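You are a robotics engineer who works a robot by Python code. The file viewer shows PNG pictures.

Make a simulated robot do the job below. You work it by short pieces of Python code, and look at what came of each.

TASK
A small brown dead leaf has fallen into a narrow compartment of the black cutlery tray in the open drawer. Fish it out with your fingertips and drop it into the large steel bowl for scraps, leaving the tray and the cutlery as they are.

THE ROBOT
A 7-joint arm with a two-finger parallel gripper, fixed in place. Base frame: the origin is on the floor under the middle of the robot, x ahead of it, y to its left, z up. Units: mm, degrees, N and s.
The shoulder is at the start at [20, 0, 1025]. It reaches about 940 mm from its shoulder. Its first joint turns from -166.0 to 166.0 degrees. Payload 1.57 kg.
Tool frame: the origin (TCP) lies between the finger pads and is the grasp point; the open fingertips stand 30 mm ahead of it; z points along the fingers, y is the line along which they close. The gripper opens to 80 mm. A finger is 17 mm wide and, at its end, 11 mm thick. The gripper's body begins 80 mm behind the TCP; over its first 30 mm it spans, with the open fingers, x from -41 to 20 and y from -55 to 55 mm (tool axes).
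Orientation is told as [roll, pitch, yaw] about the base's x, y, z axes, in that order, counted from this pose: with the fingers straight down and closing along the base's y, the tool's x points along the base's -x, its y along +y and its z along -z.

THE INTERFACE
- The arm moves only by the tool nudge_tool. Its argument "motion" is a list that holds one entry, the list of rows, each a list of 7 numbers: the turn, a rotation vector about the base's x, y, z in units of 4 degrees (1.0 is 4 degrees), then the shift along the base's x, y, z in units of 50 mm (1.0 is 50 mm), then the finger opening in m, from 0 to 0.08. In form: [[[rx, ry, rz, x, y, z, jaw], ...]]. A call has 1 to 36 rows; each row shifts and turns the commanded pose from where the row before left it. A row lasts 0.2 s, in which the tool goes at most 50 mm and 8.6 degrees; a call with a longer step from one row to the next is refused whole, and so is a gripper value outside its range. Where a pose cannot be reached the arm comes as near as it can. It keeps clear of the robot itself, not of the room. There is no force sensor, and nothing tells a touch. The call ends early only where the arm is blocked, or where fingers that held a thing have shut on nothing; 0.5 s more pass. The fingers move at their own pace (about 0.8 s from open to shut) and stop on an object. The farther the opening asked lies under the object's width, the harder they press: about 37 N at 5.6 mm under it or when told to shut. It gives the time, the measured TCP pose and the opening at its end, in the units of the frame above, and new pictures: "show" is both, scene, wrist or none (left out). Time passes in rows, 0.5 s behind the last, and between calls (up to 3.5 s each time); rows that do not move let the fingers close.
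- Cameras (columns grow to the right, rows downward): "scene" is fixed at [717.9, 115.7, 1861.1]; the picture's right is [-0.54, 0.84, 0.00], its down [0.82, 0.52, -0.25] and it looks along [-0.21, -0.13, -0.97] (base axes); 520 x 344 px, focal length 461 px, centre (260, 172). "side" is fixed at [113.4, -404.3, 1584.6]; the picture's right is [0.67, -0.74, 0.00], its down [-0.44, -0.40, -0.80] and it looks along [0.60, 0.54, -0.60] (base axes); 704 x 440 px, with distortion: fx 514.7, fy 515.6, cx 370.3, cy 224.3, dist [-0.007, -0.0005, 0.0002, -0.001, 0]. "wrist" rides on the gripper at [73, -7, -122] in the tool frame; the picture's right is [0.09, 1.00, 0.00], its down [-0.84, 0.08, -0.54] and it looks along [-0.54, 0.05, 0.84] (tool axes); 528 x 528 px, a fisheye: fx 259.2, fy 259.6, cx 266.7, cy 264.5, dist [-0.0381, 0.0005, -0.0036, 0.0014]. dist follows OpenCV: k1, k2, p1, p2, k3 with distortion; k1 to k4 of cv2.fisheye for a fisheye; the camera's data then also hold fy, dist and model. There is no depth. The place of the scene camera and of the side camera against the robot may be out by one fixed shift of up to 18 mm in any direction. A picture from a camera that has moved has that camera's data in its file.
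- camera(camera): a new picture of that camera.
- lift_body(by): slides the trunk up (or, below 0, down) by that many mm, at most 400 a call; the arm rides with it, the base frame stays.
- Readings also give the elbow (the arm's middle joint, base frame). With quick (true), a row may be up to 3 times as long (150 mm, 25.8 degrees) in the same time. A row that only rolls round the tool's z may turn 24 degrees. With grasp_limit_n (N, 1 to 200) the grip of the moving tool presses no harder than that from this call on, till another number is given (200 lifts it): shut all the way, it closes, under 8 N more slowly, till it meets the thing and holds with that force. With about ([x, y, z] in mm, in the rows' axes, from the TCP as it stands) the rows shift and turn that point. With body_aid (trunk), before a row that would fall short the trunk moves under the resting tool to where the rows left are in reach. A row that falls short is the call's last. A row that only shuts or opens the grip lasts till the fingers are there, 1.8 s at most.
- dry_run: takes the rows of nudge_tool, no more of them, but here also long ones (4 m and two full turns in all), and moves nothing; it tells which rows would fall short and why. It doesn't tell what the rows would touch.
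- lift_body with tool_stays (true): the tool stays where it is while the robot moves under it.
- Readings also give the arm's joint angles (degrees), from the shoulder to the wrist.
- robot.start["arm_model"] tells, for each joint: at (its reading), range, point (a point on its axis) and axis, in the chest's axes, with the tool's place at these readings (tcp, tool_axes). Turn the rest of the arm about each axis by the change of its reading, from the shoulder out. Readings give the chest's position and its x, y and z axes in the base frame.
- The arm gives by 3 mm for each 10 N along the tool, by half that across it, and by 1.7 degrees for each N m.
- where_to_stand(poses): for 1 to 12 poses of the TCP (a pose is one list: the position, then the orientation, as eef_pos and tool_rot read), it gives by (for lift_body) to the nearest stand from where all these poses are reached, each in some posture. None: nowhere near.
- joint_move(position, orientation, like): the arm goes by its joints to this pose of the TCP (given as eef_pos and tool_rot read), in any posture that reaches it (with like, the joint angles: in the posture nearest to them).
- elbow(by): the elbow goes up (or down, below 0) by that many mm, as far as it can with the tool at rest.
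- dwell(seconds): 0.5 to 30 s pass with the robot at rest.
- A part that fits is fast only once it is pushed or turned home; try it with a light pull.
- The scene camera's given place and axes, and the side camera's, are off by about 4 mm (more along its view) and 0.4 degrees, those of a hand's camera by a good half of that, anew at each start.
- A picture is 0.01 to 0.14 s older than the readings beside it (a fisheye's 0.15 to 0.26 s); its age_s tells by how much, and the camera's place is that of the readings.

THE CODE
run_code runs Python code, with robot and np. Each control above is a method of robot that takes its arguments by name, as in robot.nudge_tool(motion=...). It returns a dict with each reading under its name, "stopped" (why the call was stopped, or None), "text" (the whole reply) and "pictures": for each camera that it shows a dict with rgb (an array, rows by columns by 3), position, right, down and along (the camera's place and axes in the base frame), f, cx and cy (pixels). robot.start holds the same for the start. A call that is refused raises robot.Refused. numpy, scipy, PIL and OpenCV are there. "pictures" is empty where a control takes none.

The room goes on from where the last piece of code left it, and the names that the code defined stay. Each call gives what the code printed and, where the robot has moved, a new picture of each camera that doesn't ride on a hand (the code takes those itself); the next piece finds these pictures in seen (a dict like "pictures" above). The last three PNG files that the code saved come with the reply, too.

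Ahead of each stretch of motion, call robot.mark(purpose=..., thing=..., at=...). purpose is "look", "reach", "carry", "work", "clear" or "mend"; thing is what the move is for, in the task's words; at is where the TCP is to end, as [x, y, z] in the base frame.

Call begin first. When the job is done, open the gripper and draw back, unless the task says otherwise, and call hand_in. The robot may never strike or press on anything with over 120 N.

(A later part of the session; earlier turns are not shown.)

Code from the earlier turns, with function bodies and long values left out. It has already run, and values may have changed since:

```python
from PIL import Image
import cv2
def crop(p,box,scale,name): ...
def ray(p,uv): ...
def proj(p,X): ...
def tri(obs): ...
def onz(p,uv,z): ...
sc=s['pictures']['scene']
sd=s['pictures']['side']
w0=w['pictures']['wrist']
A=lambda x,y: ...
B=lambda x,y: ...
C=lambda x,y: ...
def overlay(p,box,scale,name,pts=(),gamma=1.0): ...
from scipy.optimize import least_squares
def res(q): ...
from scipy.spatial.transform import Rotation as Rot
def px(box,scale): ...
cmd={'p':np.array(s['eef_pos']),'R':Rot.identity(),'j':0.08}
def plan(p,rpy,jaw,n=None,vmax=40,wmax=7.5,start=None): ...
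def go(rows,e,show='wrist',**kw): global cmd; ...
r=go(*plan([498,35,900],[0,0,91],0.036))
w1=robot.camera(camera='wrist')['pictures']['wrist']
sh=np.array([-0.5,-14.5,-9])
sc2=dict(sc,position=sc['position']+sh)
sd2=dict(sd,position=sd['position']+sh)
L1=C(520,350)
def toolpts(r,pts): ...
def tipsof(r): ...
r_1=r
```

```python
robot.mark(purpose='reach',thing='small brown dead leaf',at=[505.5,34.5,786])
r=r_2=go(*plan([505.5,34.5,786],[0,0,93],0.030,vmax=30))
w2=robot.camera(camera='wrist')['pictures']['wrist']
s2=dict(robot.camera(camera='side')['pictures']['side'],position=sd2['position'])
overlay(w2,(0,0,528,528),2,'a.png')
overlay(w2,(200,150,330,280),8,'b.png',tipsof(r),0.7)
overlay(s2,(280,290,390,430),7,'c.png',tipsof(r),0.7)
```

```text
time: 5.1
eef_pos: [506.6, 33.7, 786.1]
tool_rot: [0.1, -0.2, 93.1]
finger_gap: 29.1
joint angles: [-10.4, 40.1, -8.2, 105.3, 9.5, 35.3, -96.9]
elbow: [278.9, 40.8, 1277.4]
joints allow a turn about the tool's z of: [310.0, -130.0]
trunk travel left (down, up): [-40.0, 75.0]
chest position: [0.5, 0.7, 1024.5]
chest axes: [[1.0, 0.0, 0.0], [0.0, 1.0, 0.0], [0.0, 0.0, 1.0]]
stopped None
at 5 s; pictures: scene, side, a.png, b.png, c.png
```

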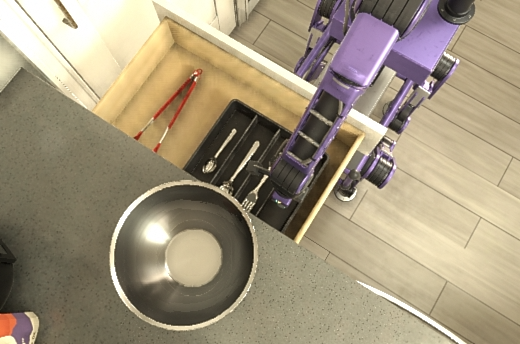

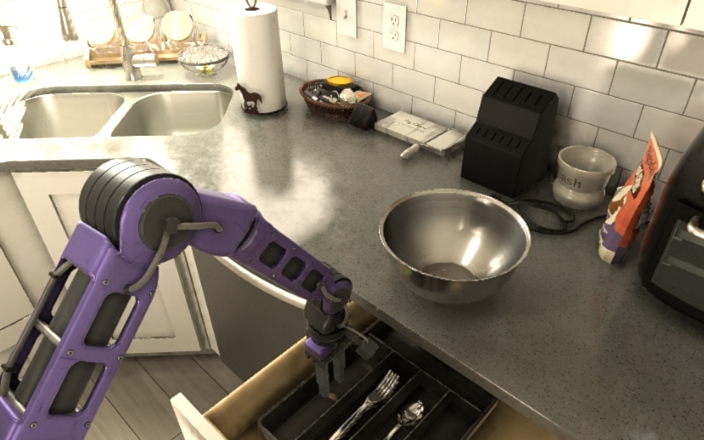

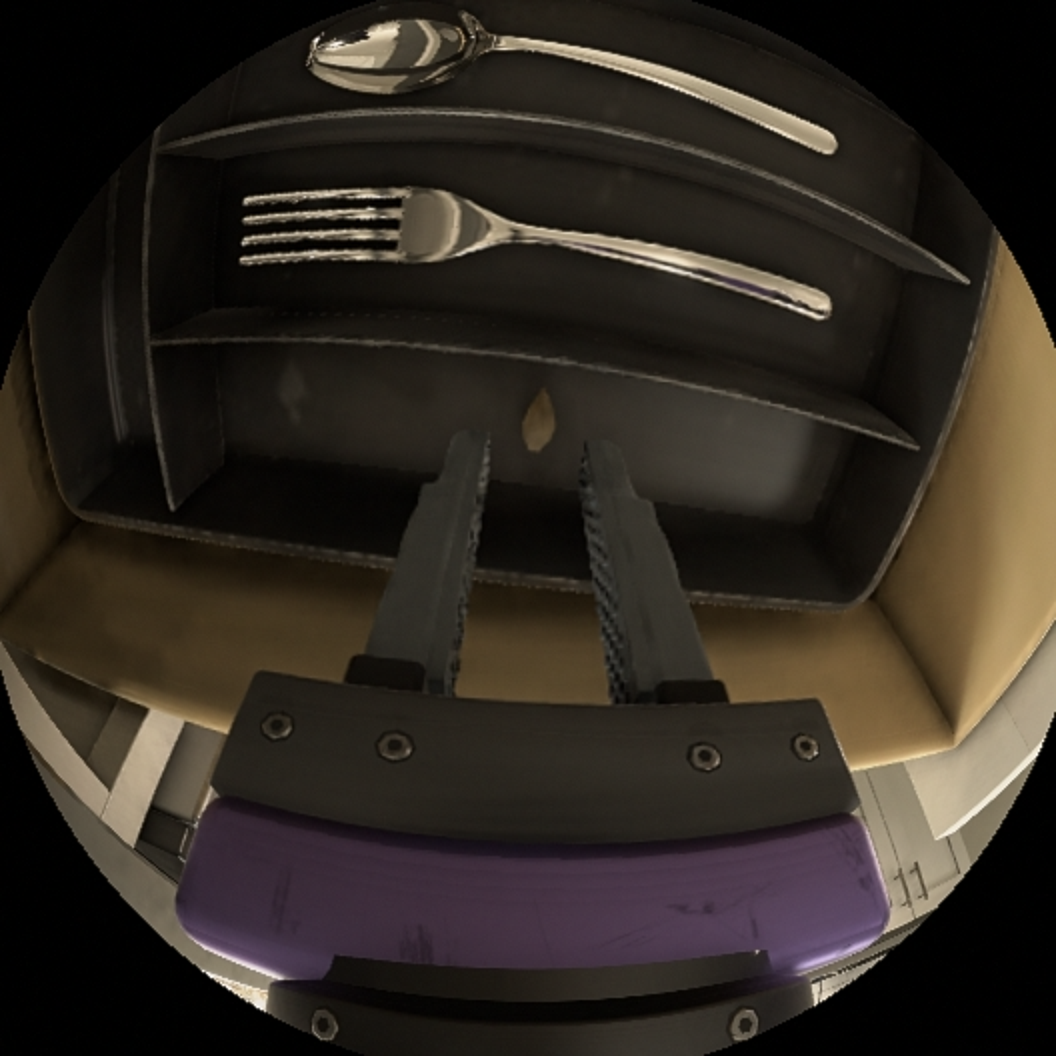

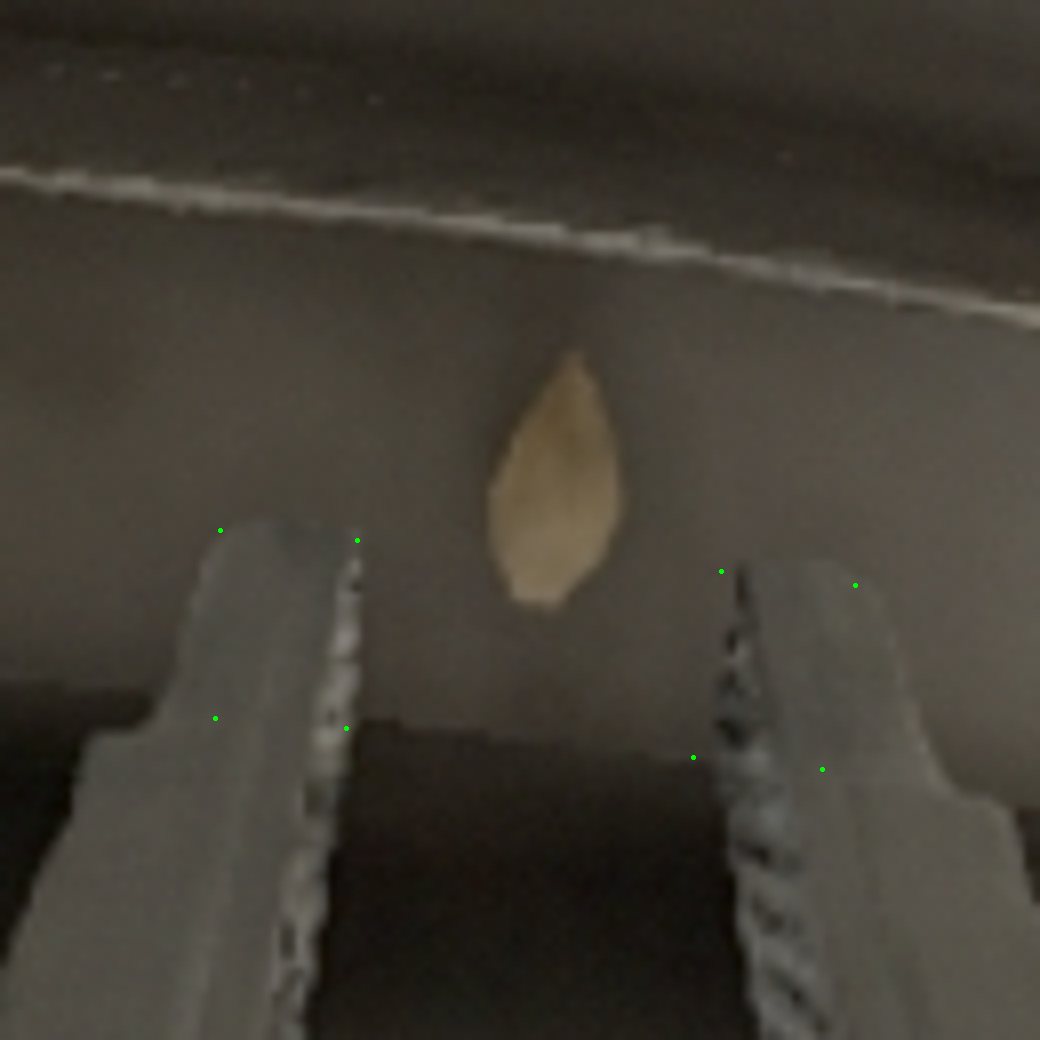

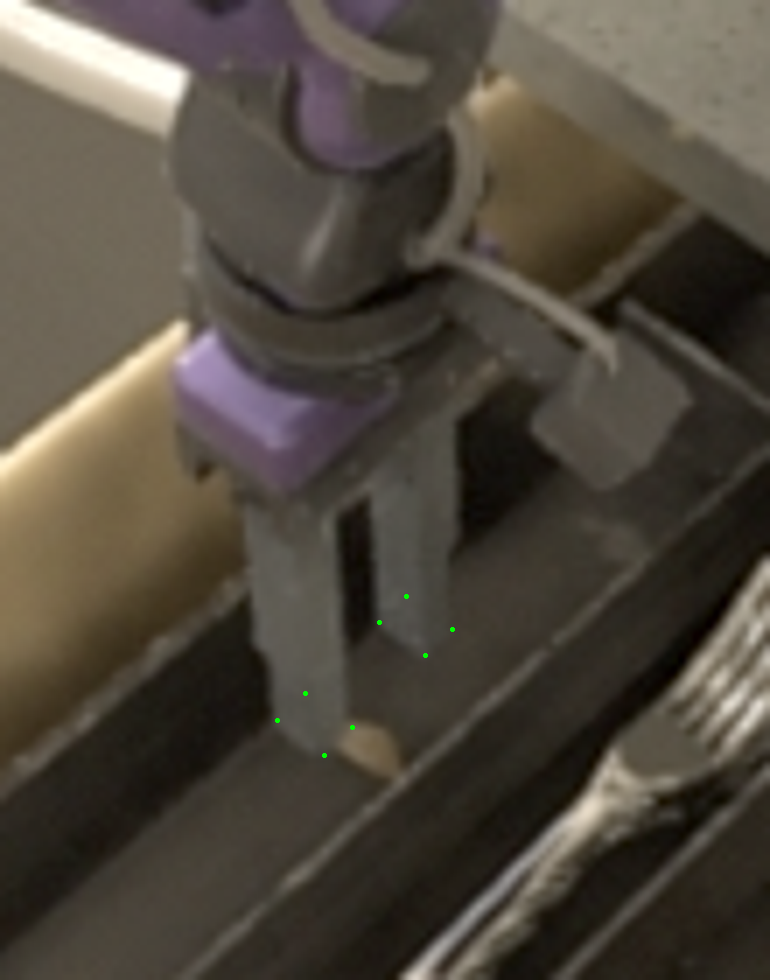

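```python
p1=px((200,140),8);p2=px((200,150),8);ps=px((280,280),7)
for nm,u1,u2,us in [('tip',(488,190),(576,348),(405,850)),('base',(471,369),(533,610),(335,795)),('left',(437,297),(488,505),(391,800)),('right',(524,290),(623,495),(346,829)),('mid',(480,293),(555,500),(368,815))]:
    print(nm,tri([(w1,p1(*u1)),(w2,p2(*u2))]),tri([(w1,p1(*u1)),(w2,p2(*u2)),(sd2,ps(*us))]))
for nm,u1,u2 in [('stain',(356,333),(291,386)),('floor corner',(724,421),(815,520)),('floor corner2',(302,386),(224,463)),('div end',(780,348),(919,447)),('div end2',(270,300),(153,343)),('cross end',(273,414),(172,511)),('forkend',(708,262),(831,304))]:
    print(nm,tri([(w1,C(*u1)),(w2,C(*u2))]))
# plane sweep over the compartment floor
def warp(p,z,xs,ys):
    X,Y=np.meshgrid(xs,ys);uv=proj(p,np.stack([X.ravel(),Y.ravel(),np.full(X.size,z)],1)).astype(np.float32)
    return cv2.remap(p['rgb'].astype(np.float32),uv[:,0].reshape(X.shape),uv[:,1].reshape(X.shape),cv2.INTER_CUBIC)
def sweep(pa,pb,xr,yr):
    xs=np.arange(*xr,0.5);ys=np.arange(*yr,0.5);out=[]
    for z in np.arange(710,745,0.5):
        a=warp(pa,z,xs,ys).mean(2);b=warp(pb,z,xs,ys).mean(2)
        out.append((np.corrcoef(a.ravel(),b.ravel())[0,1],z))
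    return max(out)
print('leaf',sweep(w1,w2,(494,518),(12,50)),'edge',sweep(w1,w2,(494,518),(50,72)),'edge2',sweep(w1,w2,(400,450),(45,72)),'edge3',sweep(w1,w2,(560,610),(50,72)),'stain',sweep(w1,w2,(585,615),(15,50)))
overlay(w1,(120,130,400,240),4,'a.png',gamma=.55);overlay(w2,(60,140,460,310),3,'b.png',gamma=.55)
```

```text
tip (array([506. ,  14.3, 735.7]), [0.6, 0.6]) (array([505.3,  17.4, 725.5]), [1.5, 0.6, 1.4])
base (array([505.7,  42.4, 729.6]), [0.7, 0.7]) (array([505.3,  45.1, 723.7]), [1.3, 0.6, 1.1])
left (array([511.5,  31.5, 732. ]), [0.7, 0.7]) (array([511.6,  32.1, 728.5]), [0.8, 1.0, 1.0])
right (array([499.3,  29.5, 730.3]), [0.8, 0.8]) (array([498.6,  31.7, 727. ]), [1.7, 1.4, 2.6])
mid (array([505.5,  30.3, 731.6]), [0.7, 0.7]) (array([505.1,  32.1, 727.3]), [1.1, 0.7, 0.9])
stain (array([603.2,  25.3, 727.9]), [0.7, 0.7])
floor corner (array([375.9,  53.2, 732.1]), [2.1, 2.1])
floor corner2 (array([636.4,  57.9, 735.2]), [1.7, 1.7])
div end (array([372.5,  -5.2, 772.2]), [0.9, 0.9])
div end2 (array([640.9,  -2.9, 767.3]), [0.2, 0.2])
cross end (array([641.1,  61.8, 770.8]), [0.2, 0.2])
forkend (array([412.3, -40.4, 744.7]), [0.8, 0.8])
leaf (np.float64(0.7978178226306039), np.float64(742.0)) edge (np.float64(0.9771349004252496), np.float64(724.0)) edge2 (np.float64(0.9555735331546183), np.float64(721.0)) edge3 (np.float64(0.985748470425686), np.float64(724.0)) stain (np.float64(0.7693562002645579), np.float64(722.5))
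at 5 s; pictures: a.png, b.png
```

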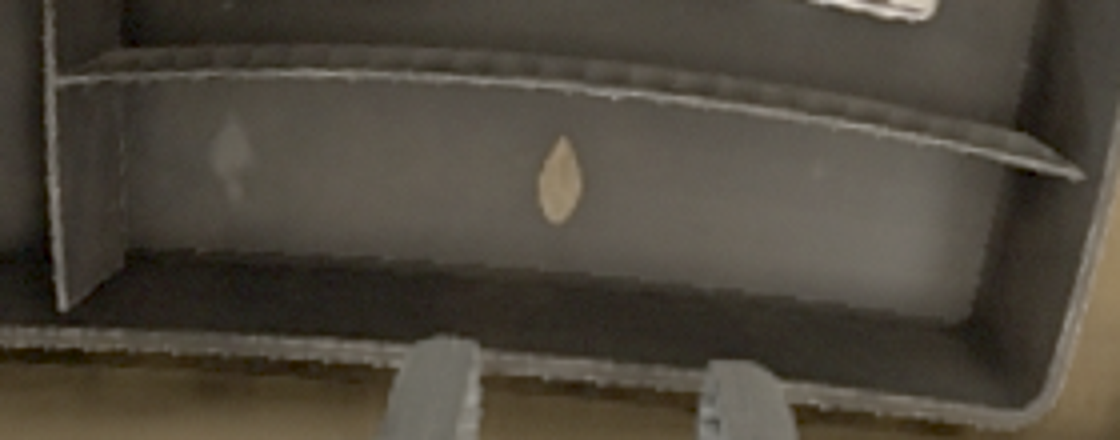

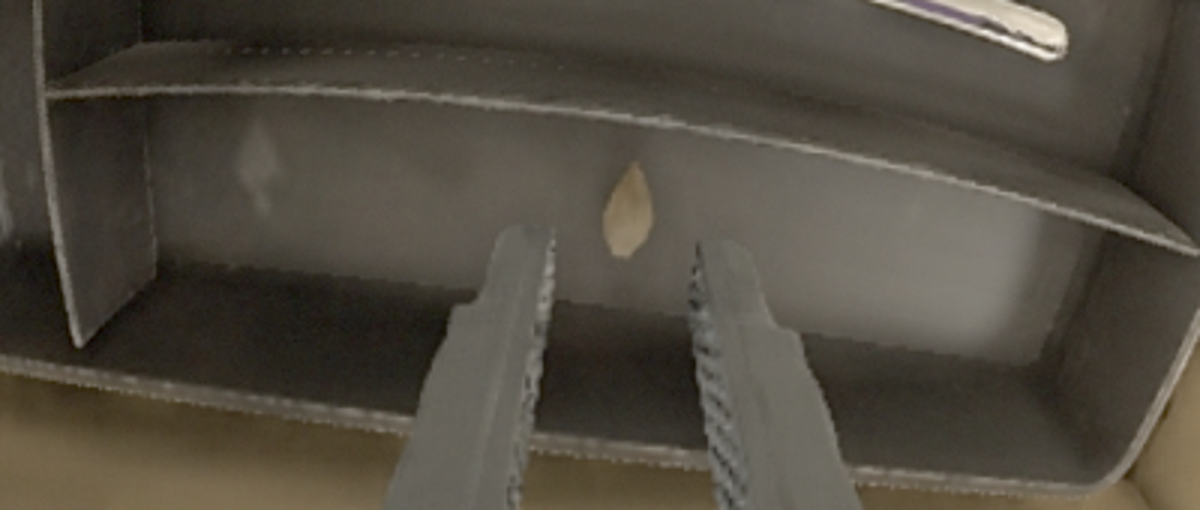

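```python
robot.mark(purpose='reach',thing='small brown dead leaf',at=[505.3,33.5,756])
ra,ea=plan([505.3,33.5,765],[0,0,93],0.030,n=2)
rb,eb=plan([505.3,33.5,756],[0,0,93],0.030,n=3,start=ea)
r=r_3=go(ra+rb,eb)
w3=robot.camera(camera='wrist')['pictures']['wrist']
s3=dict(robot.camera(camera='side')['pictures']['side'],position=sd2['position'])
overlay(w3,(200,170,330,300),8,'b.png',tipsof(r),0.6)
overlay(s3,(280,290,390,430),7,'c.png',tipsof(r),0.6)
```

```text
time: 6.4
eef_pos: [506.0, 31.7, 756.7]
tool_rot: [0.1, -0.2, 93.1]
finger_gap: 29.1
joint angles: [-10.6, 43.8, -8.7, 105.1, 11.6, 32.1, -98.8]
elbow: [294.3, 46.1, 1259.6]
joints allow a turn about the tool's z of: [310.0, -130.0]
trunk travel left (down, up): [-40.0, 75.0]
chest position: [0.5, 0.7, 1024.3]
chest axes: [[1.0, 0.0, -0.0001], [0.0, 1.0, 0.0001], [0.0001, -0.0001, 1.0]]
stopped None
at 6 s; pictures: scene, side, b.png, c.png
```

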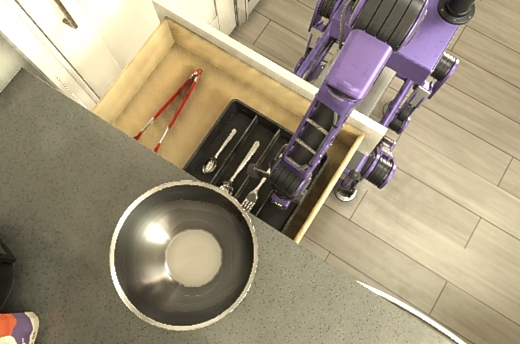

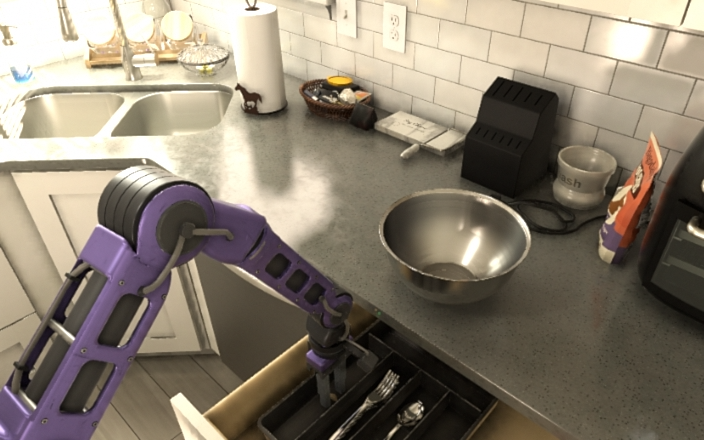

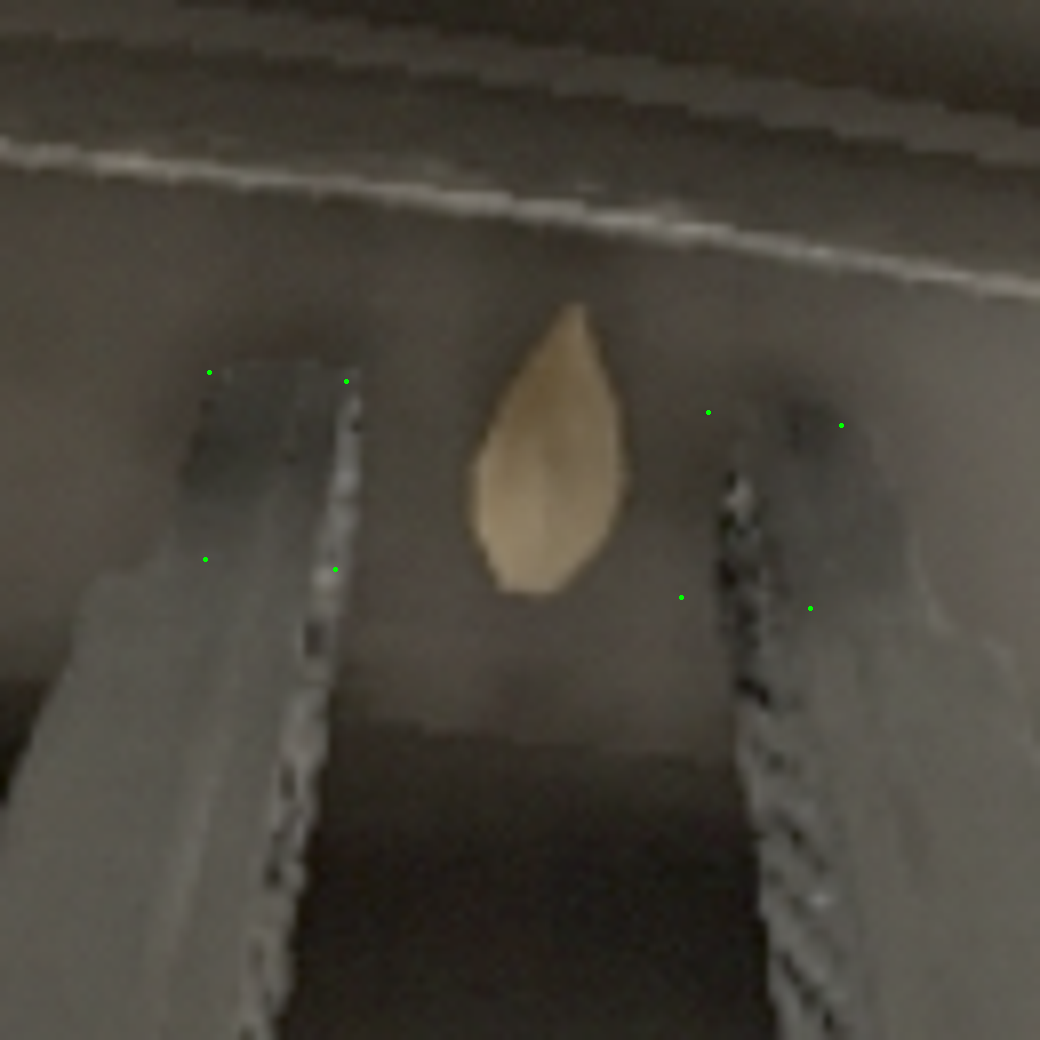

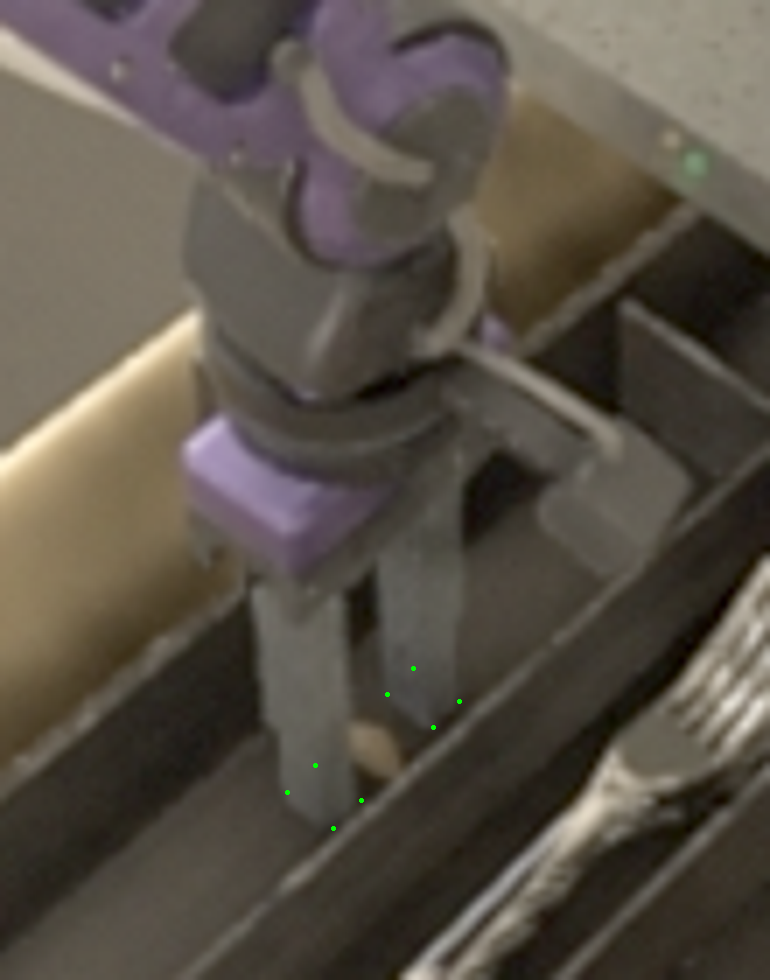

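```python
p3=px((200,170),8)
for nm,u1,u2,u3 in [('tip',(488,190),(576,348),(577,303)),('base',(471,369),(533,610),(525,596)),('left',(437,297),(488,505),(472,485)),('right',(524,290),(623,495),(625,472))]:
    print(nm,tri([(w1,p1(*u1)),(w2,p2(*u2)),(w3,p3(*u3))]),tri([(w2,p2(*u2)),(w3,p3(*u3))]))
for pa in (w1,w2):
    print('edge',sweep(pa,w3,(496,516),(50,72)),'edge2',sweep(pa,w3,(400,450),(45,72)),'edge3',sweep(pa,w3,(560,610),(50,72)),'stain',sweep(pa,w3,(585,615),(18,50)))
for q,rr in ((w1,r_1),(w2,r_2),(w3,r_3)):
    print(q['position'],q['along'],rr['pictures']['wrist']['position'],toolpts(rr,[[73,-7,-122]]).round(1))
print(robot.camera(camera='wrist')['text'])
```

```text
tip (array([505.1,  15.7, 727.7]), [1.6, 0.7, 1.8]) (array([502.4,  24.8, 699.9]), [0.8, 0.8])
base (array([504.9,  44.2, 723.3]), [1.5, 0.7, 1.6]) (array([502.8,  53.8, 703.8]), [0.6, 0.6])
left (array([510.9,  33.1, 725.8]), [1.5, 0.6, 1.4]) (array([509.5,  40.6, 708.1]), [0.5, 0.5])
right (array([498.4,  30.7, 724.8]), [1.6, 0.5, 1.5]) (array([495.9,  37.5, 707.9]), [0.5, 0.5])
edge (np.float64(0.9667091010660164), np.float64(717.5)) edge2 (np.float64(0.9042448641856137), np.float64(710.0)) edge3 (np.float64(0.9858663545116471), np.float64(717.5)) stain (np.float64(0.6560750658202664), np.float64(744.5))
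edge (np.float64(0.9708827439713152), np.float64(713.0)) edge2 (np.float64(0.9410798284468112), np.float64(710.0)) edge3 (np.float64(0.9859664264122586), np.float64(710.0)) stain (np.float64(0.8946177997758018), np.float64(710.0))
[ 505.6  -38.8 1020.3] [-0.0583  0.5419 -0.8384] [ 505.6  -38.8 1020.3] [[ 505.9  -39.2 1021. ]]
[516.8 -38.5 908.3] [-0.0809  0.5395 -0.8381] [516.8 -38.5 908.3] [[517.8 -39.2 907.8]]
[515.2 -40.9 879.7] [-0.0804  0.5387 -0.8386] [515.2 -40.9 879.7] [[517.2 -41.2 878.4]]
taken
at 6 s; pictures: none, as the robot has not moved
```

```python
def avg(cam,n=4):
    ps_=[robot.camera(camera=cam)['pictures'][cam] for _ in range(n)]
    print([p['position'] for p in ps_])
    return dict(ps_[0],rgb=np.mean([p['rgb'] for p in ps_],0).astype(np.uint8))
w3a=avg('wrist')
xs=np.arange(340,700,0.6);ys=np.arange(-200,110,0.6)
def ortho(p,z): return (255*(np.clip(warp(p,z,xs,ys).mean(2),0,255)/255)**.6).astype(np.uint8)
def matches(pa,pb,pc,z=742):
    oa,ob,oc=[ortho(p,z) for p in (pa,pb,pc)]
    f=cv2.goodFeaturesToTrack(ob,200,0.02,8,blockSize=7)
    out=[]
    def tr(o):
        g,st,_=cv2.calcOpticalFlowPyrLK(ob,o,f,None,winSize=(21,21),maxLevel=1)
        h,st2,_=cv2.calcOpticalFlowPyrLK(o,ob,g,None,winSize=(21,21),maxLevel=1)
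        return g.reshape(-1,2),(st.ravel()>0)&(st2.ravel()>0)&(np.linalg.norm((h-f).reshape(-1,2),axis=1)<0.5)
    ga,ka=tr(oa);gc,kc=tr(oc);k=ka&kc
    W=lambda g:np.c_[xs[0]+g[:,0]*.6,ys[0]+g[:,1]*.6,np.full(len(g),z)]
    Wb=W(f.reshape(-1,2)); k&=(Wb[:,1]<-10)&(Wb[:,1]>-135)|((abs(Wb[:,0]-505)<9)&(abs(Wb[:,1]-28)<20))
    Image.fromarray(np.hstack([oa,ob,oc])).save('a.png')
    return proj(pa,W(ga[k])),proj(pb,Wb[k]),proj(pc,W(gc[k]))
ua,ub,uc=matches(w1,w2,w3a);print(len(ua))
def mod(p,dt,rv):
    R=Rot.from_rotvec(np.radians(rv)).as_matrix()
    return dict(p,position=p['position']+dt,right=R@p['right'],down=R@p['down'],along=R@p['along'])
def ba(pa,pb,pc,ua,ub,uc):
    X0=np.array([onz(pb,u,742) for u in ub])
    def res(q):
        a=mod(pa,q[0:3],q[3:6]);c=mod(pc,q[6:9],q[9:12]);X=X0+q[12:].reshape(-1,3)
        return np.r_[(proj(a,X)-ua).ravel()/.3,(proj(pb,X)-ub).ravel()/.3,(proj(c,X)-uc).ravel()/.3,(q[0:3]-[0,0,1.5])/[1,1,.1],q[3:6]/.2,q[6:9]/5,q[9:12]/.5]
    o=least_squares(res,np.zeros(12+X0.size),loss='soft_l1',max_nfev=60)
    print(o.x[:12].round(2),np.median(abs(o.fun)))
    return X0+o.x[12:].reshape(-1,3)
X=ba(w1,w2,w3a,ua,ub,uc);print(X[X[:,1]>5].round(1))
```

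```text
[array([515.2, -40.9, 879.7]), array([515.2, -40.9, 879.7]), array([515.2, -40.9, 879.7]), array([515.2, -40.9, 879.7])]
28
[-0.18  0.04  1.5  -0.07  0.24  0.09 -0.97  1.6   0.14 -0.04 -0.49  0.06] 0.25736019827940976
[[505.7  42.6 725.3]]
at 6 s; pictures: a.png
```

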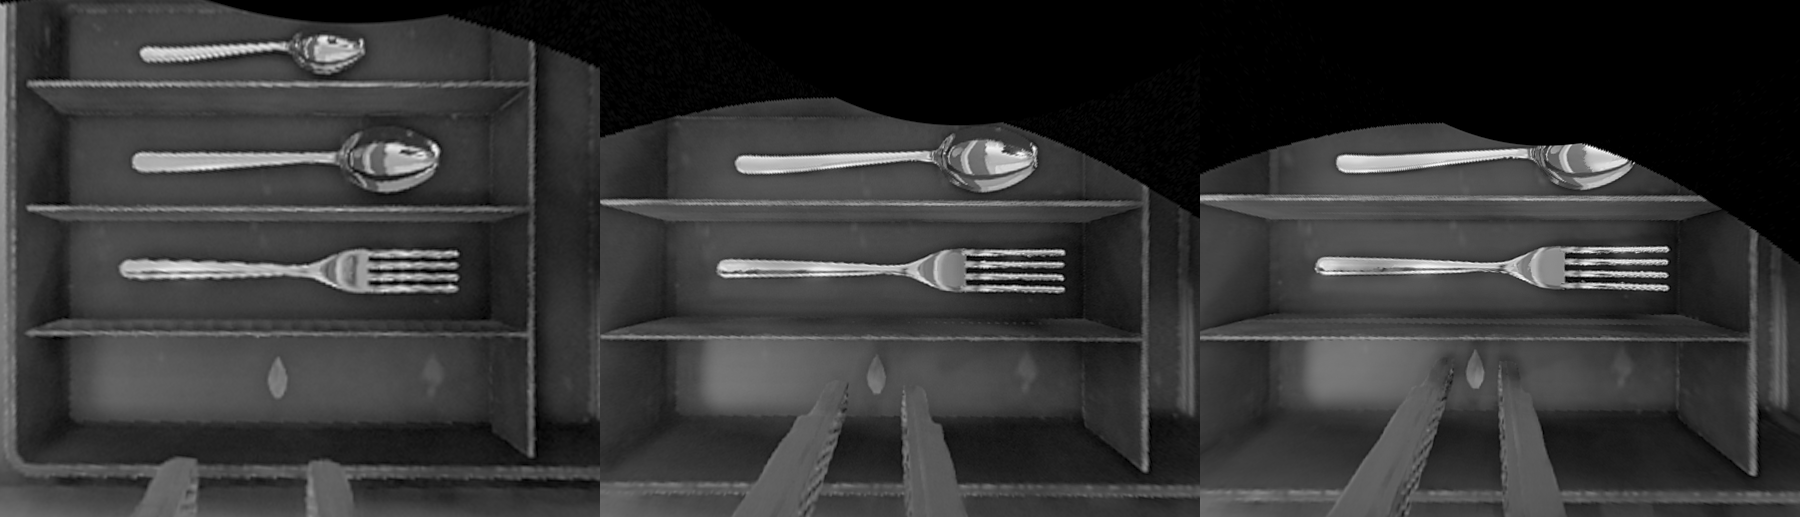

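```python
robot.mark(purpose='reach',thing='small brown dead leaf',at=[505.3,33.5,753])
r=r_4=go(*plan([505.3,33.5,753],[0,0,93],0.030,n=2))
w4=avg('wrist')
overlay(w4,(200,170,330,300),8,'b.png',tipsof(r),0.6)
ua,ub,uc=matches(w1,w2,w4);print(len(ua))
X=ba(w1,w2,w4,ua,ub,uc)
def leafc(p):
    im=p['rgb'][170:290,235:300].astype(float);m=np.clip(((im[...,0]-im[...,2])-20)/12,0,1)
    Y,Xx=np.mgrid[170:290,235:300];return (m*Xx).sum()/m.sum(),(m*Y).sum()/m.sum(),m.sum()
print(leafc(w2),leafc(w3a),leafc(w4))
print(proj(w3,[[505,32,727],[505,32,730]]))
```

```text
time: 7.0
eef_pos: [505.4, 32.5, 754.8]
tool_rot: [0.0, -0.2, 93.2]
finger_gap: 29.1
joint angles: [-10.6, 43.9, -8.6, 105.1, 11.6, 31.9, -98.7]
elbow: [290.9, 44.4, 1257.9]
joints allow a turn about the tool's z of: [310.0, -130.0]
trunk travel left (down, up): [-40.0, 75.0]
chest position: [0.1, 0.7, 1024.5]
chest axes: [[1.0, 0.0, 0.0005], [0.0, 1.0, 0.0], [-0.0005, 0.0, 1.0]]
stopped None
[array([515.2, -38. , 878.2]), array([515.2, -38. , 878.2]), array([515.2, -38. , 878.2]), array([515.2, -38. , 878.2])]
29
[-0.37  0.06  1.5  -0.08  0.2   0.12 -1.26 -0.93 -0.59 -0.15 -0.57  0.08] 0.2517639669764265
(np.float64(269.09038961038954), np.float64(211.18467532467528), np.float64(320.83333333333337)) (np.float64(268.0980615735462), np.float64(228.11269479285443), np.float64(438.5)) (np.float64(268.1511426925293), np.float64(229.7518724793547), np.float64(433.9166666666667))
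[[265.65499066 231.58746017]
 [265.64209205 233.61125775]]
at 7 s; pictures: scene, side, b.png, a.png
```

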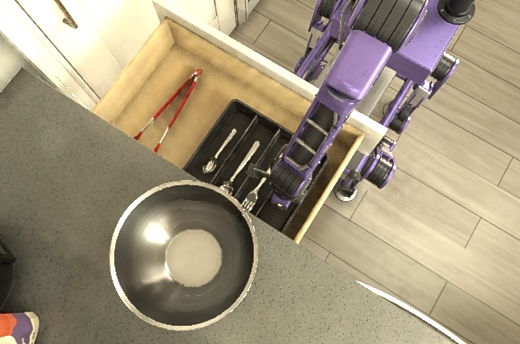

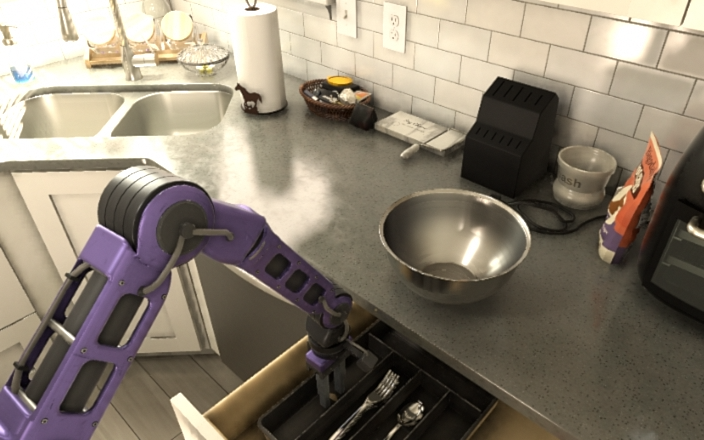

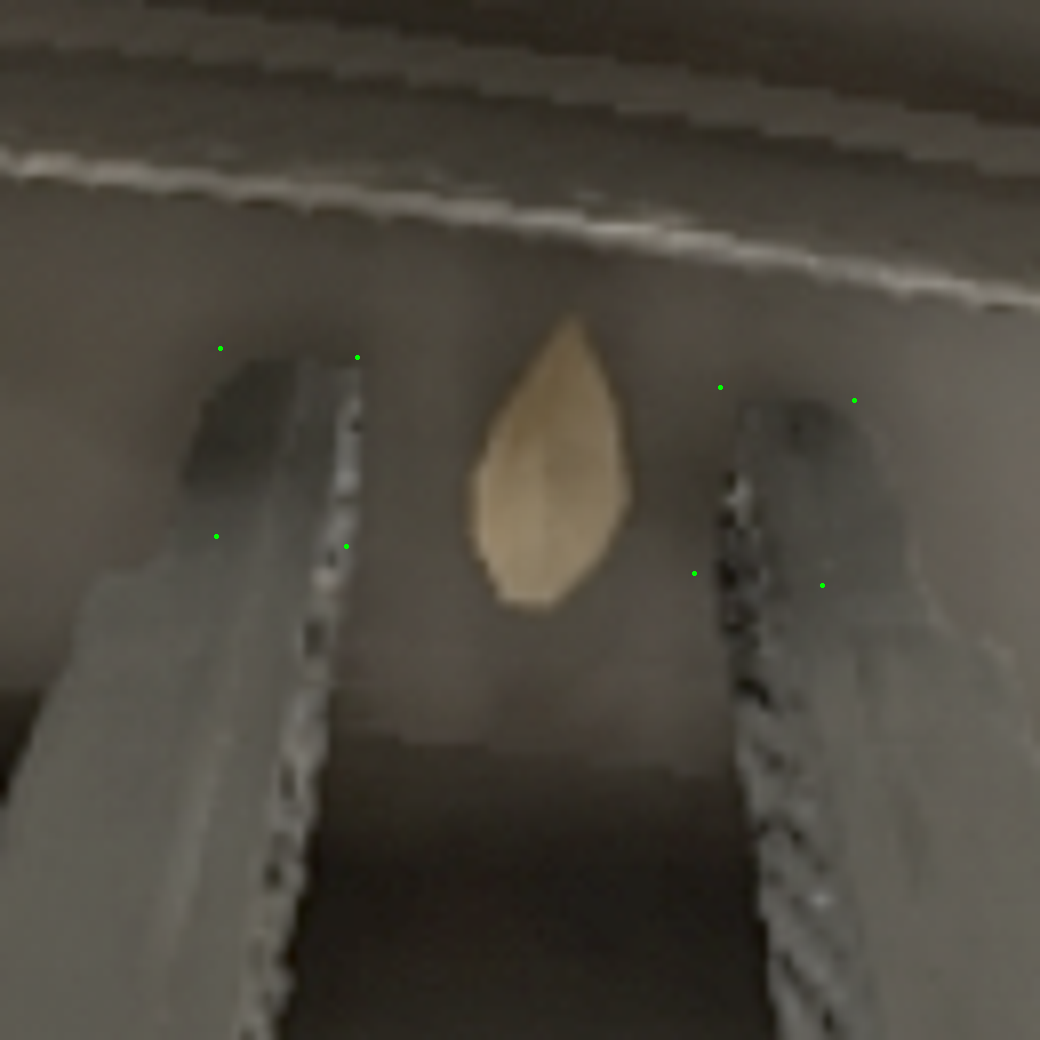

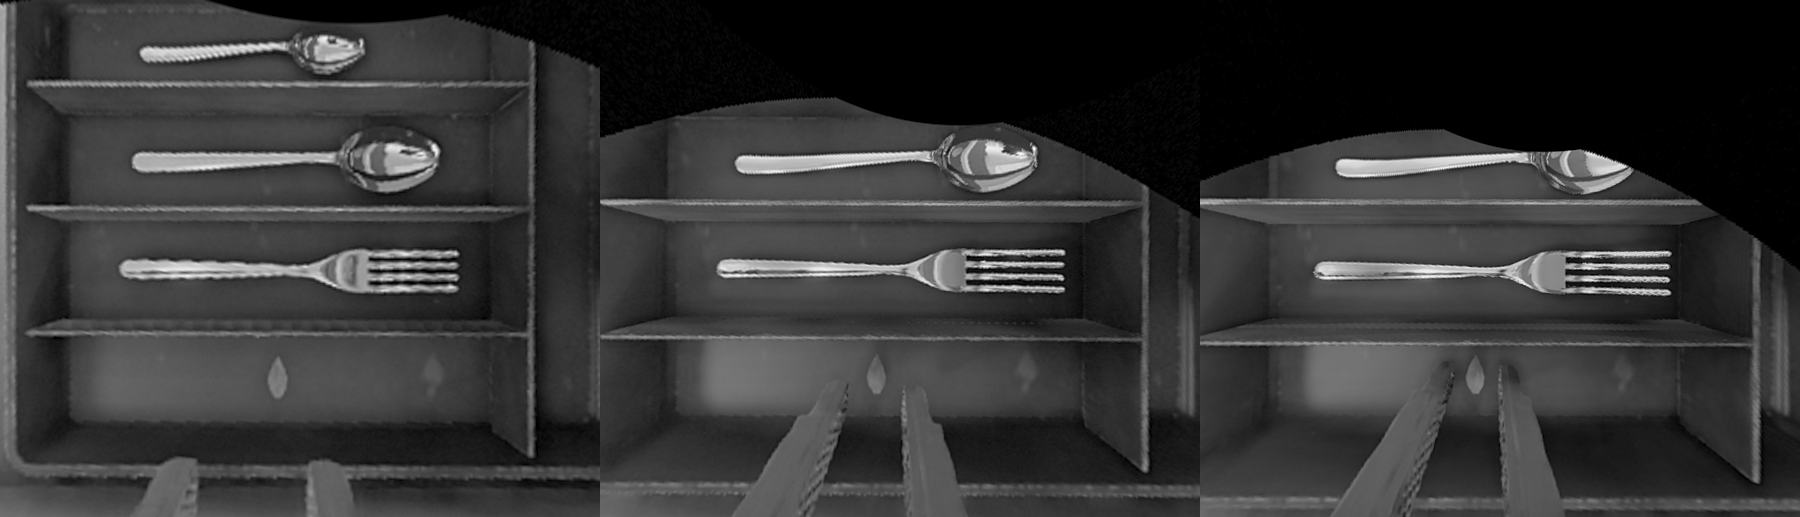

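```python
robot.mark(purpose='reach',thing='small brown dead leaf',at=[505.3,33.5,751.5])
r=r_5=go(*plan([505.3,33.5,751.5],[0,0,93],0.030,n=1))
w5=avg('wrist')
overlay(w5,(200,170,330,300),8,'b.png',tipsof(r),0.6)
ua,ub,uc=matches(w1,w2,w5);print(len(ua))
X=ba(w1,w2,w5,ua,ub,uc)
print(leafc(w3a),leafc(w4),leafc(w5))
```

```text
time: 7.3
eef_pos: [505.4, 32.5, 754.8]
tool_rot: [0.0, -0.2, 93.2]
finger_gap: 29.1
joint angles: [-10.7, 43.9, -8.6, 105.1, 11.6, 31.9, -98.6]
elbow: [290.8, 45.2, 1257.3]
joints allow a turn about the tool's z of: [310.0, -130.0]
trunk travel left (down, up): [-40.0, 75.0]
chest position: [-0.0, 0.7, 1024.5]
chest axes: [[1.0, 0.0, 0.0007], [0.0, 1.0, 0.0], [-0.0007, 0.0, 1.0]]
stopped None
[array([515.2, -37.8, 878.3]), array([515.2, -37.8, 878.3]), array([515.2, -37.8, 878.3]), array([515.2, -37.8, 878.3])]
29
[-0.07  0.01  1.5  -0.07  0.26  0.13 -0.98 -1.31 -0.8  -0.03 -0.47  0.11] 0.25291898463682594
(np.float64(268.0980615735462), np.float64(228.11269479285443), np.float64(438.5)) (np.float64(268.1511426925293), np.float64(229.7518724793547), np.float64(433.9166666666667)) (np.float64(268.1616766467066), np.float64(229.71687874251504), np.float64(445.33333333333326))
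at 7 s; pictures: scene, side, b.png, a.png
```

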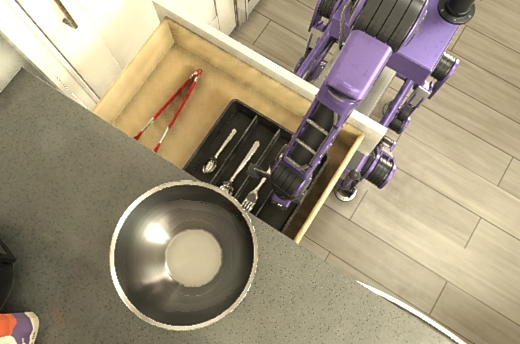

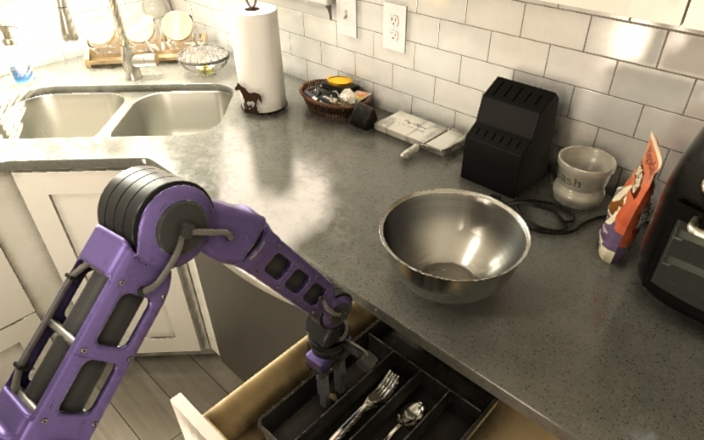

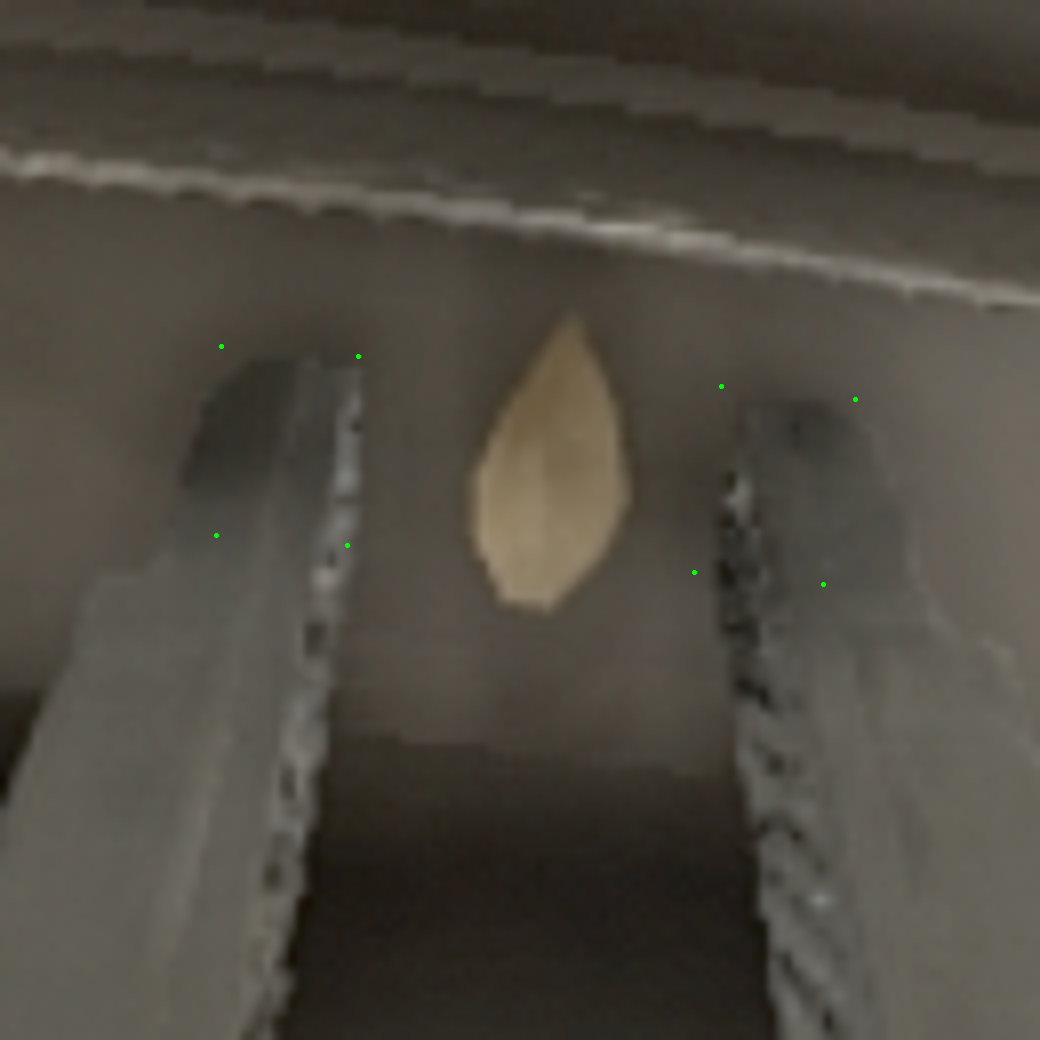

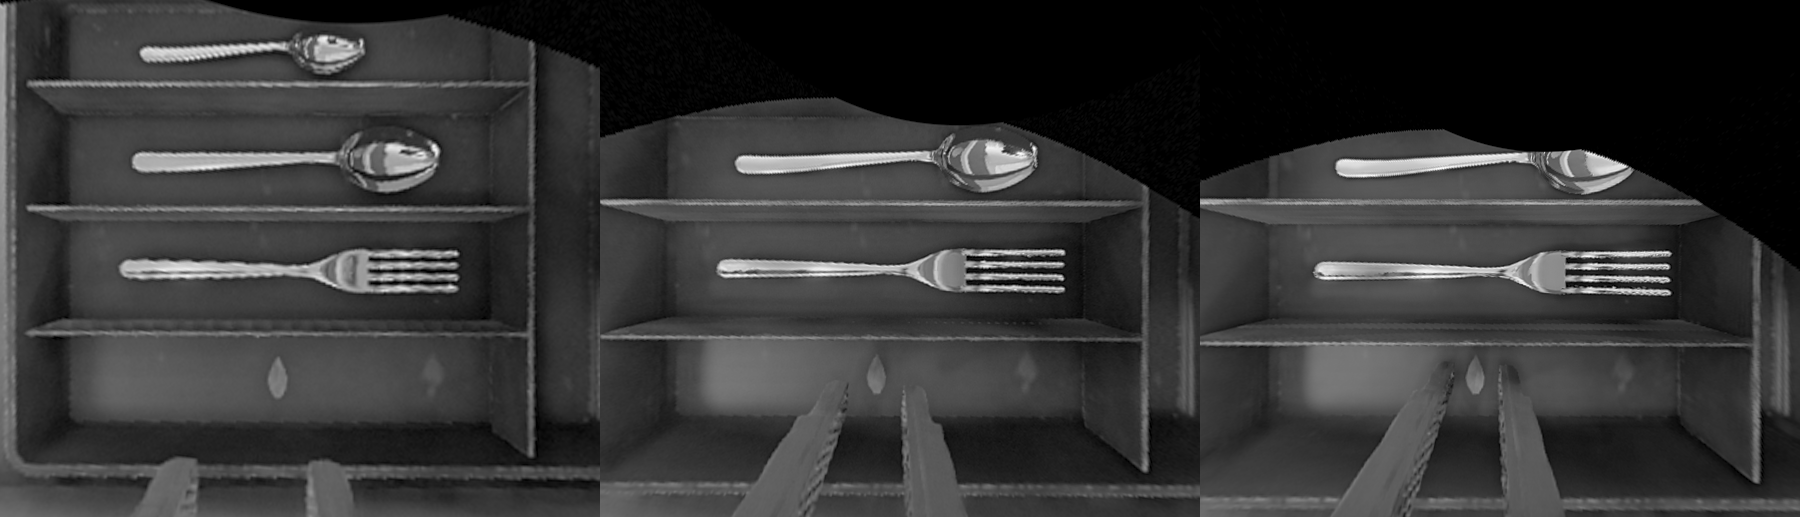

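```python
robot.mark(purpose='reach',thing='small brown dead leaf',at=[505.4,32.5,754.8])
r=r_6=go([[0,0,0,0,0,0,0.0]],dict(cmd,j=0.0),grasp_limit_n=7.5)
w6=avg('wrist')
overlay(w6,(200,170,330,300),8,'b.png',(),0.6)
```

```text
time: 9.3
eef_pos: [505.4, 32.4, 754.7]
tool_rot: [-0.1, 0.0, 93.2]
finger_gap: 9.6
joint angles: [-10.8, 43.9, -8.7, 105.0, 11.5, 31.9, -98.5]
elbow: [290.8, 45.2, 1257.3]
joints allow a turn about the tool's z of: [310.0, -130.0]
trunk travel left (down, up): [-40.0, 75.0]
chest position: [-0.7, 0.2, 1024.7]
chest axes: [[1.0, 0.0, 0.0009], [0.0, 1.0, 0.0001], [-0.0009, -0.0001, 1.0]]
stopped None
[array([516.5, -38. , 878.3]), array([516.5, -38. , 878.3]), array([516.5, -38. , 878.3]), array([516.5, -38. , 878.3])]
at 9 s; pictures: scene, side, b.png
```

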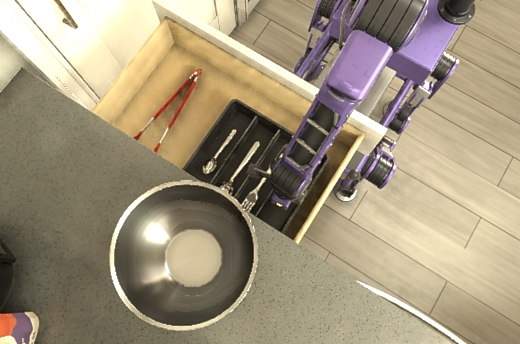

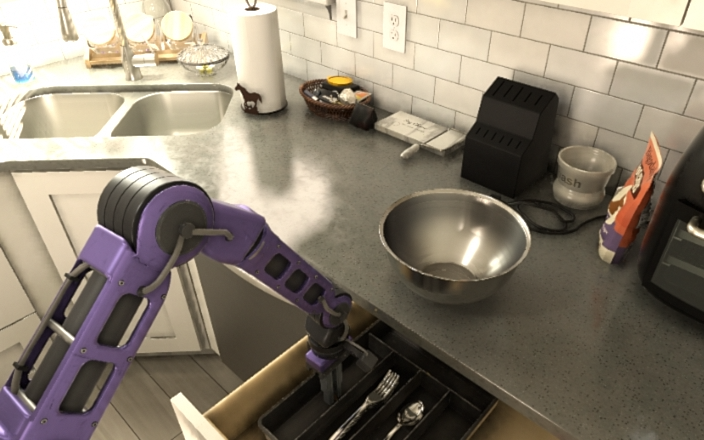

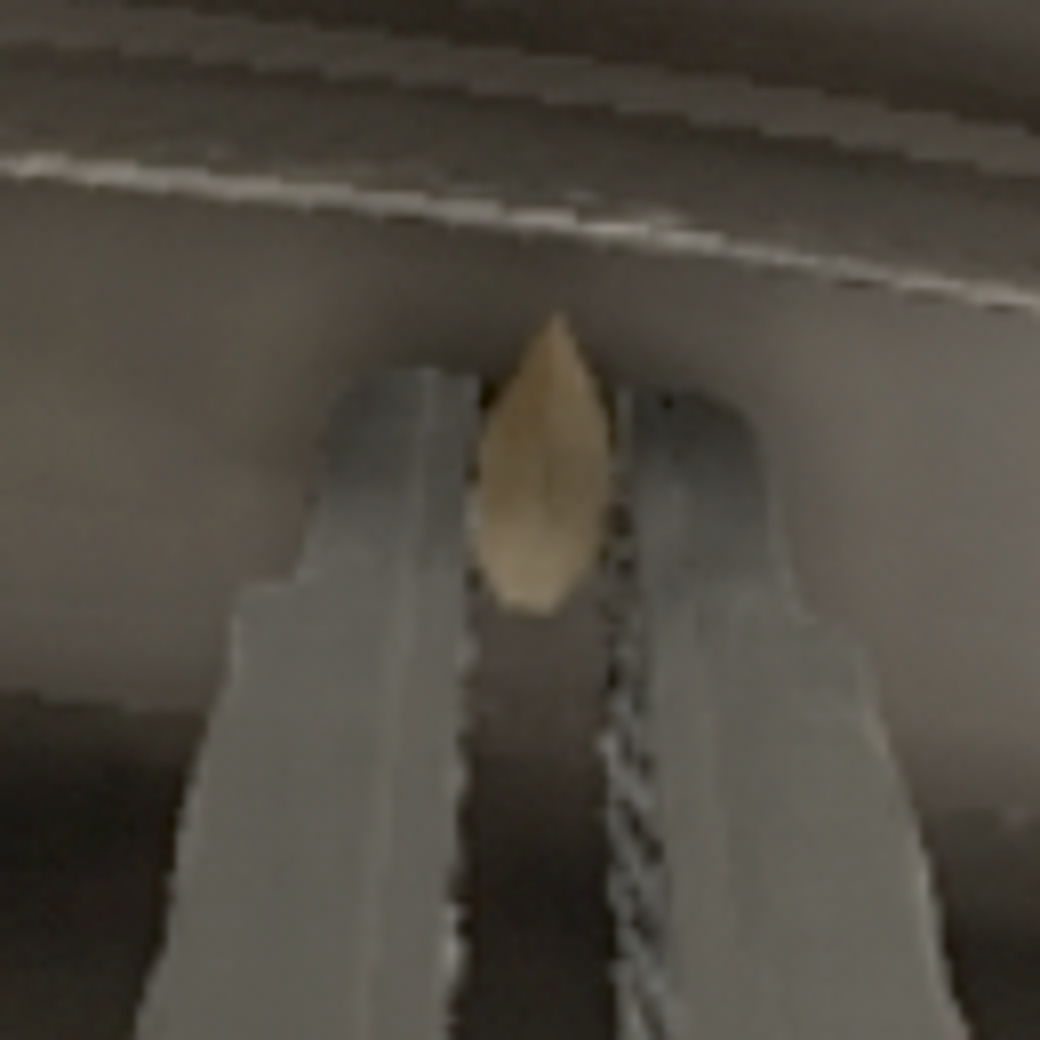

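```python
robot.mark(purpose='carry',thing='small brown dead leaf',at=[505.3,33.5,830])
rows=[[0,0,0,0,0,d/50,0.0] for d in (5,10,18.5,25,20)]
r=r_7=go(rows,dict(cmd,p=np.array([505.3,33.5,830])))
w7=robot.camera(camera='wrist')['pictures']['wrist']
overlay(w7,(170,130,370,330),5,'b.png',(),0.6)
from scipy.interpolate import PchipInterpolator
def path(pts,rolls,jaw,n,yaw=93):
    P=np.vstack([cmd['p'],pts]);t=np.r_[0,np.cumsum(np.linalg.norm(np.diff(P,axis=0),axis=1))]
    f=PchipInterpolator(t,np.c_[P,rolls])
    wg=np.ones(n);wg[0]=.5;wg[-2]=.7;wg[-1]=.35
    Q=f(np.r_[0,np.cumsum(wg)/wg.sum()]*t[-1]);rows=[]
    Rs=[Rot.from_euler('xyz',[q[3],0,yaw],degrees=True) for q in Q]
    for i in range(n):
        rows.append([float(x) for x in [*(np.degrees((Rs[i+1]*Rs[i].inv()).as_rotvec())/4),*((Q[i+1,:3]-Q[i,:3])/50),jaw]])
    return rows,{'p':Q[-1,:3],'R':Rs[-1],'j':jaw},Q
rows,e,Q=path([[506,32,930],[520,22,1040],[575,0,1102],[650,-25,1104],[708,-43,1055],[724,-47,990]],[0,0,-6,-15,-21,-21,-21],0.0,17)
print(Q.round(0));print(robot.dry_run(motion=[rows])['text'])
th=np.linspace(0,2*np.pi,40);rim=np.c_[736.3+129.5*np.cos(th),-47.2+129.5*np.sin(th),np.full(40,1035)]
overlay(sc2,(90,160,280,344),4,'a.png',np.vstack([rim,[736,-47,915]]));overlay(sd2,(360,170,550,320),4,'c.png',np.vstack([rim,[736,-47,915]]))
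```

```text
time: 10.8
eef_pos: [504.4, 32.1, 831.2]
tool_rot: [0.0, 0.1, 93.2]
finger_gap: 8.8
joint angles: [-11.7, 34.9, -10.0, 105.4, 8.8, 40.4, -96.4]
elbow: [254.0, 44.0, 1300.2]
joints allow a turn about the tool's z of: [310.0, -130.0]
trunk travel left (down, up): [-40.0, 75.0]
chest position: [0.2, 0.7, 1026.0]
chest axes: [[1.0, 0.0, -0.0001], [0.0, 1.0, 0.0], [0.0001, 0.0, 1.0]]
stopped None
[[ 505.   34.  830.    0.]
 [ 505.   33.  847.    0.]
 [ 505.   33.  880.    0.]
 [ 506.   32.  914.    0.]
 [ 507.   31.  948.   -0.]
 [ 510.   29.  982.   -2.]
 [ 515.   25. 1016.   -4.]
 [ 522.   21. 1046.   -7.]
 [ 540.   13. 1077.  -10.]
 [ 565.    4. 1099.  -14.]
 [ 594.   -7. 1103.  -17.]
 [ 627.  -18. 1104.  -20.]
 [ 658.  -28. 1103.  -21.]
 [ 687.  -37. 1084.  -21.]
 [ 707.  -43. 1056.  -21.]
 [ 718.  -46. 1027.  -21.]
 [ 723.  -47. 1003.  -21.]
 [ 724.  -47.  990.  -21.]]
every row is in reach
at 11 s; pictures: scene, side, b.png, a.png, c.png
```

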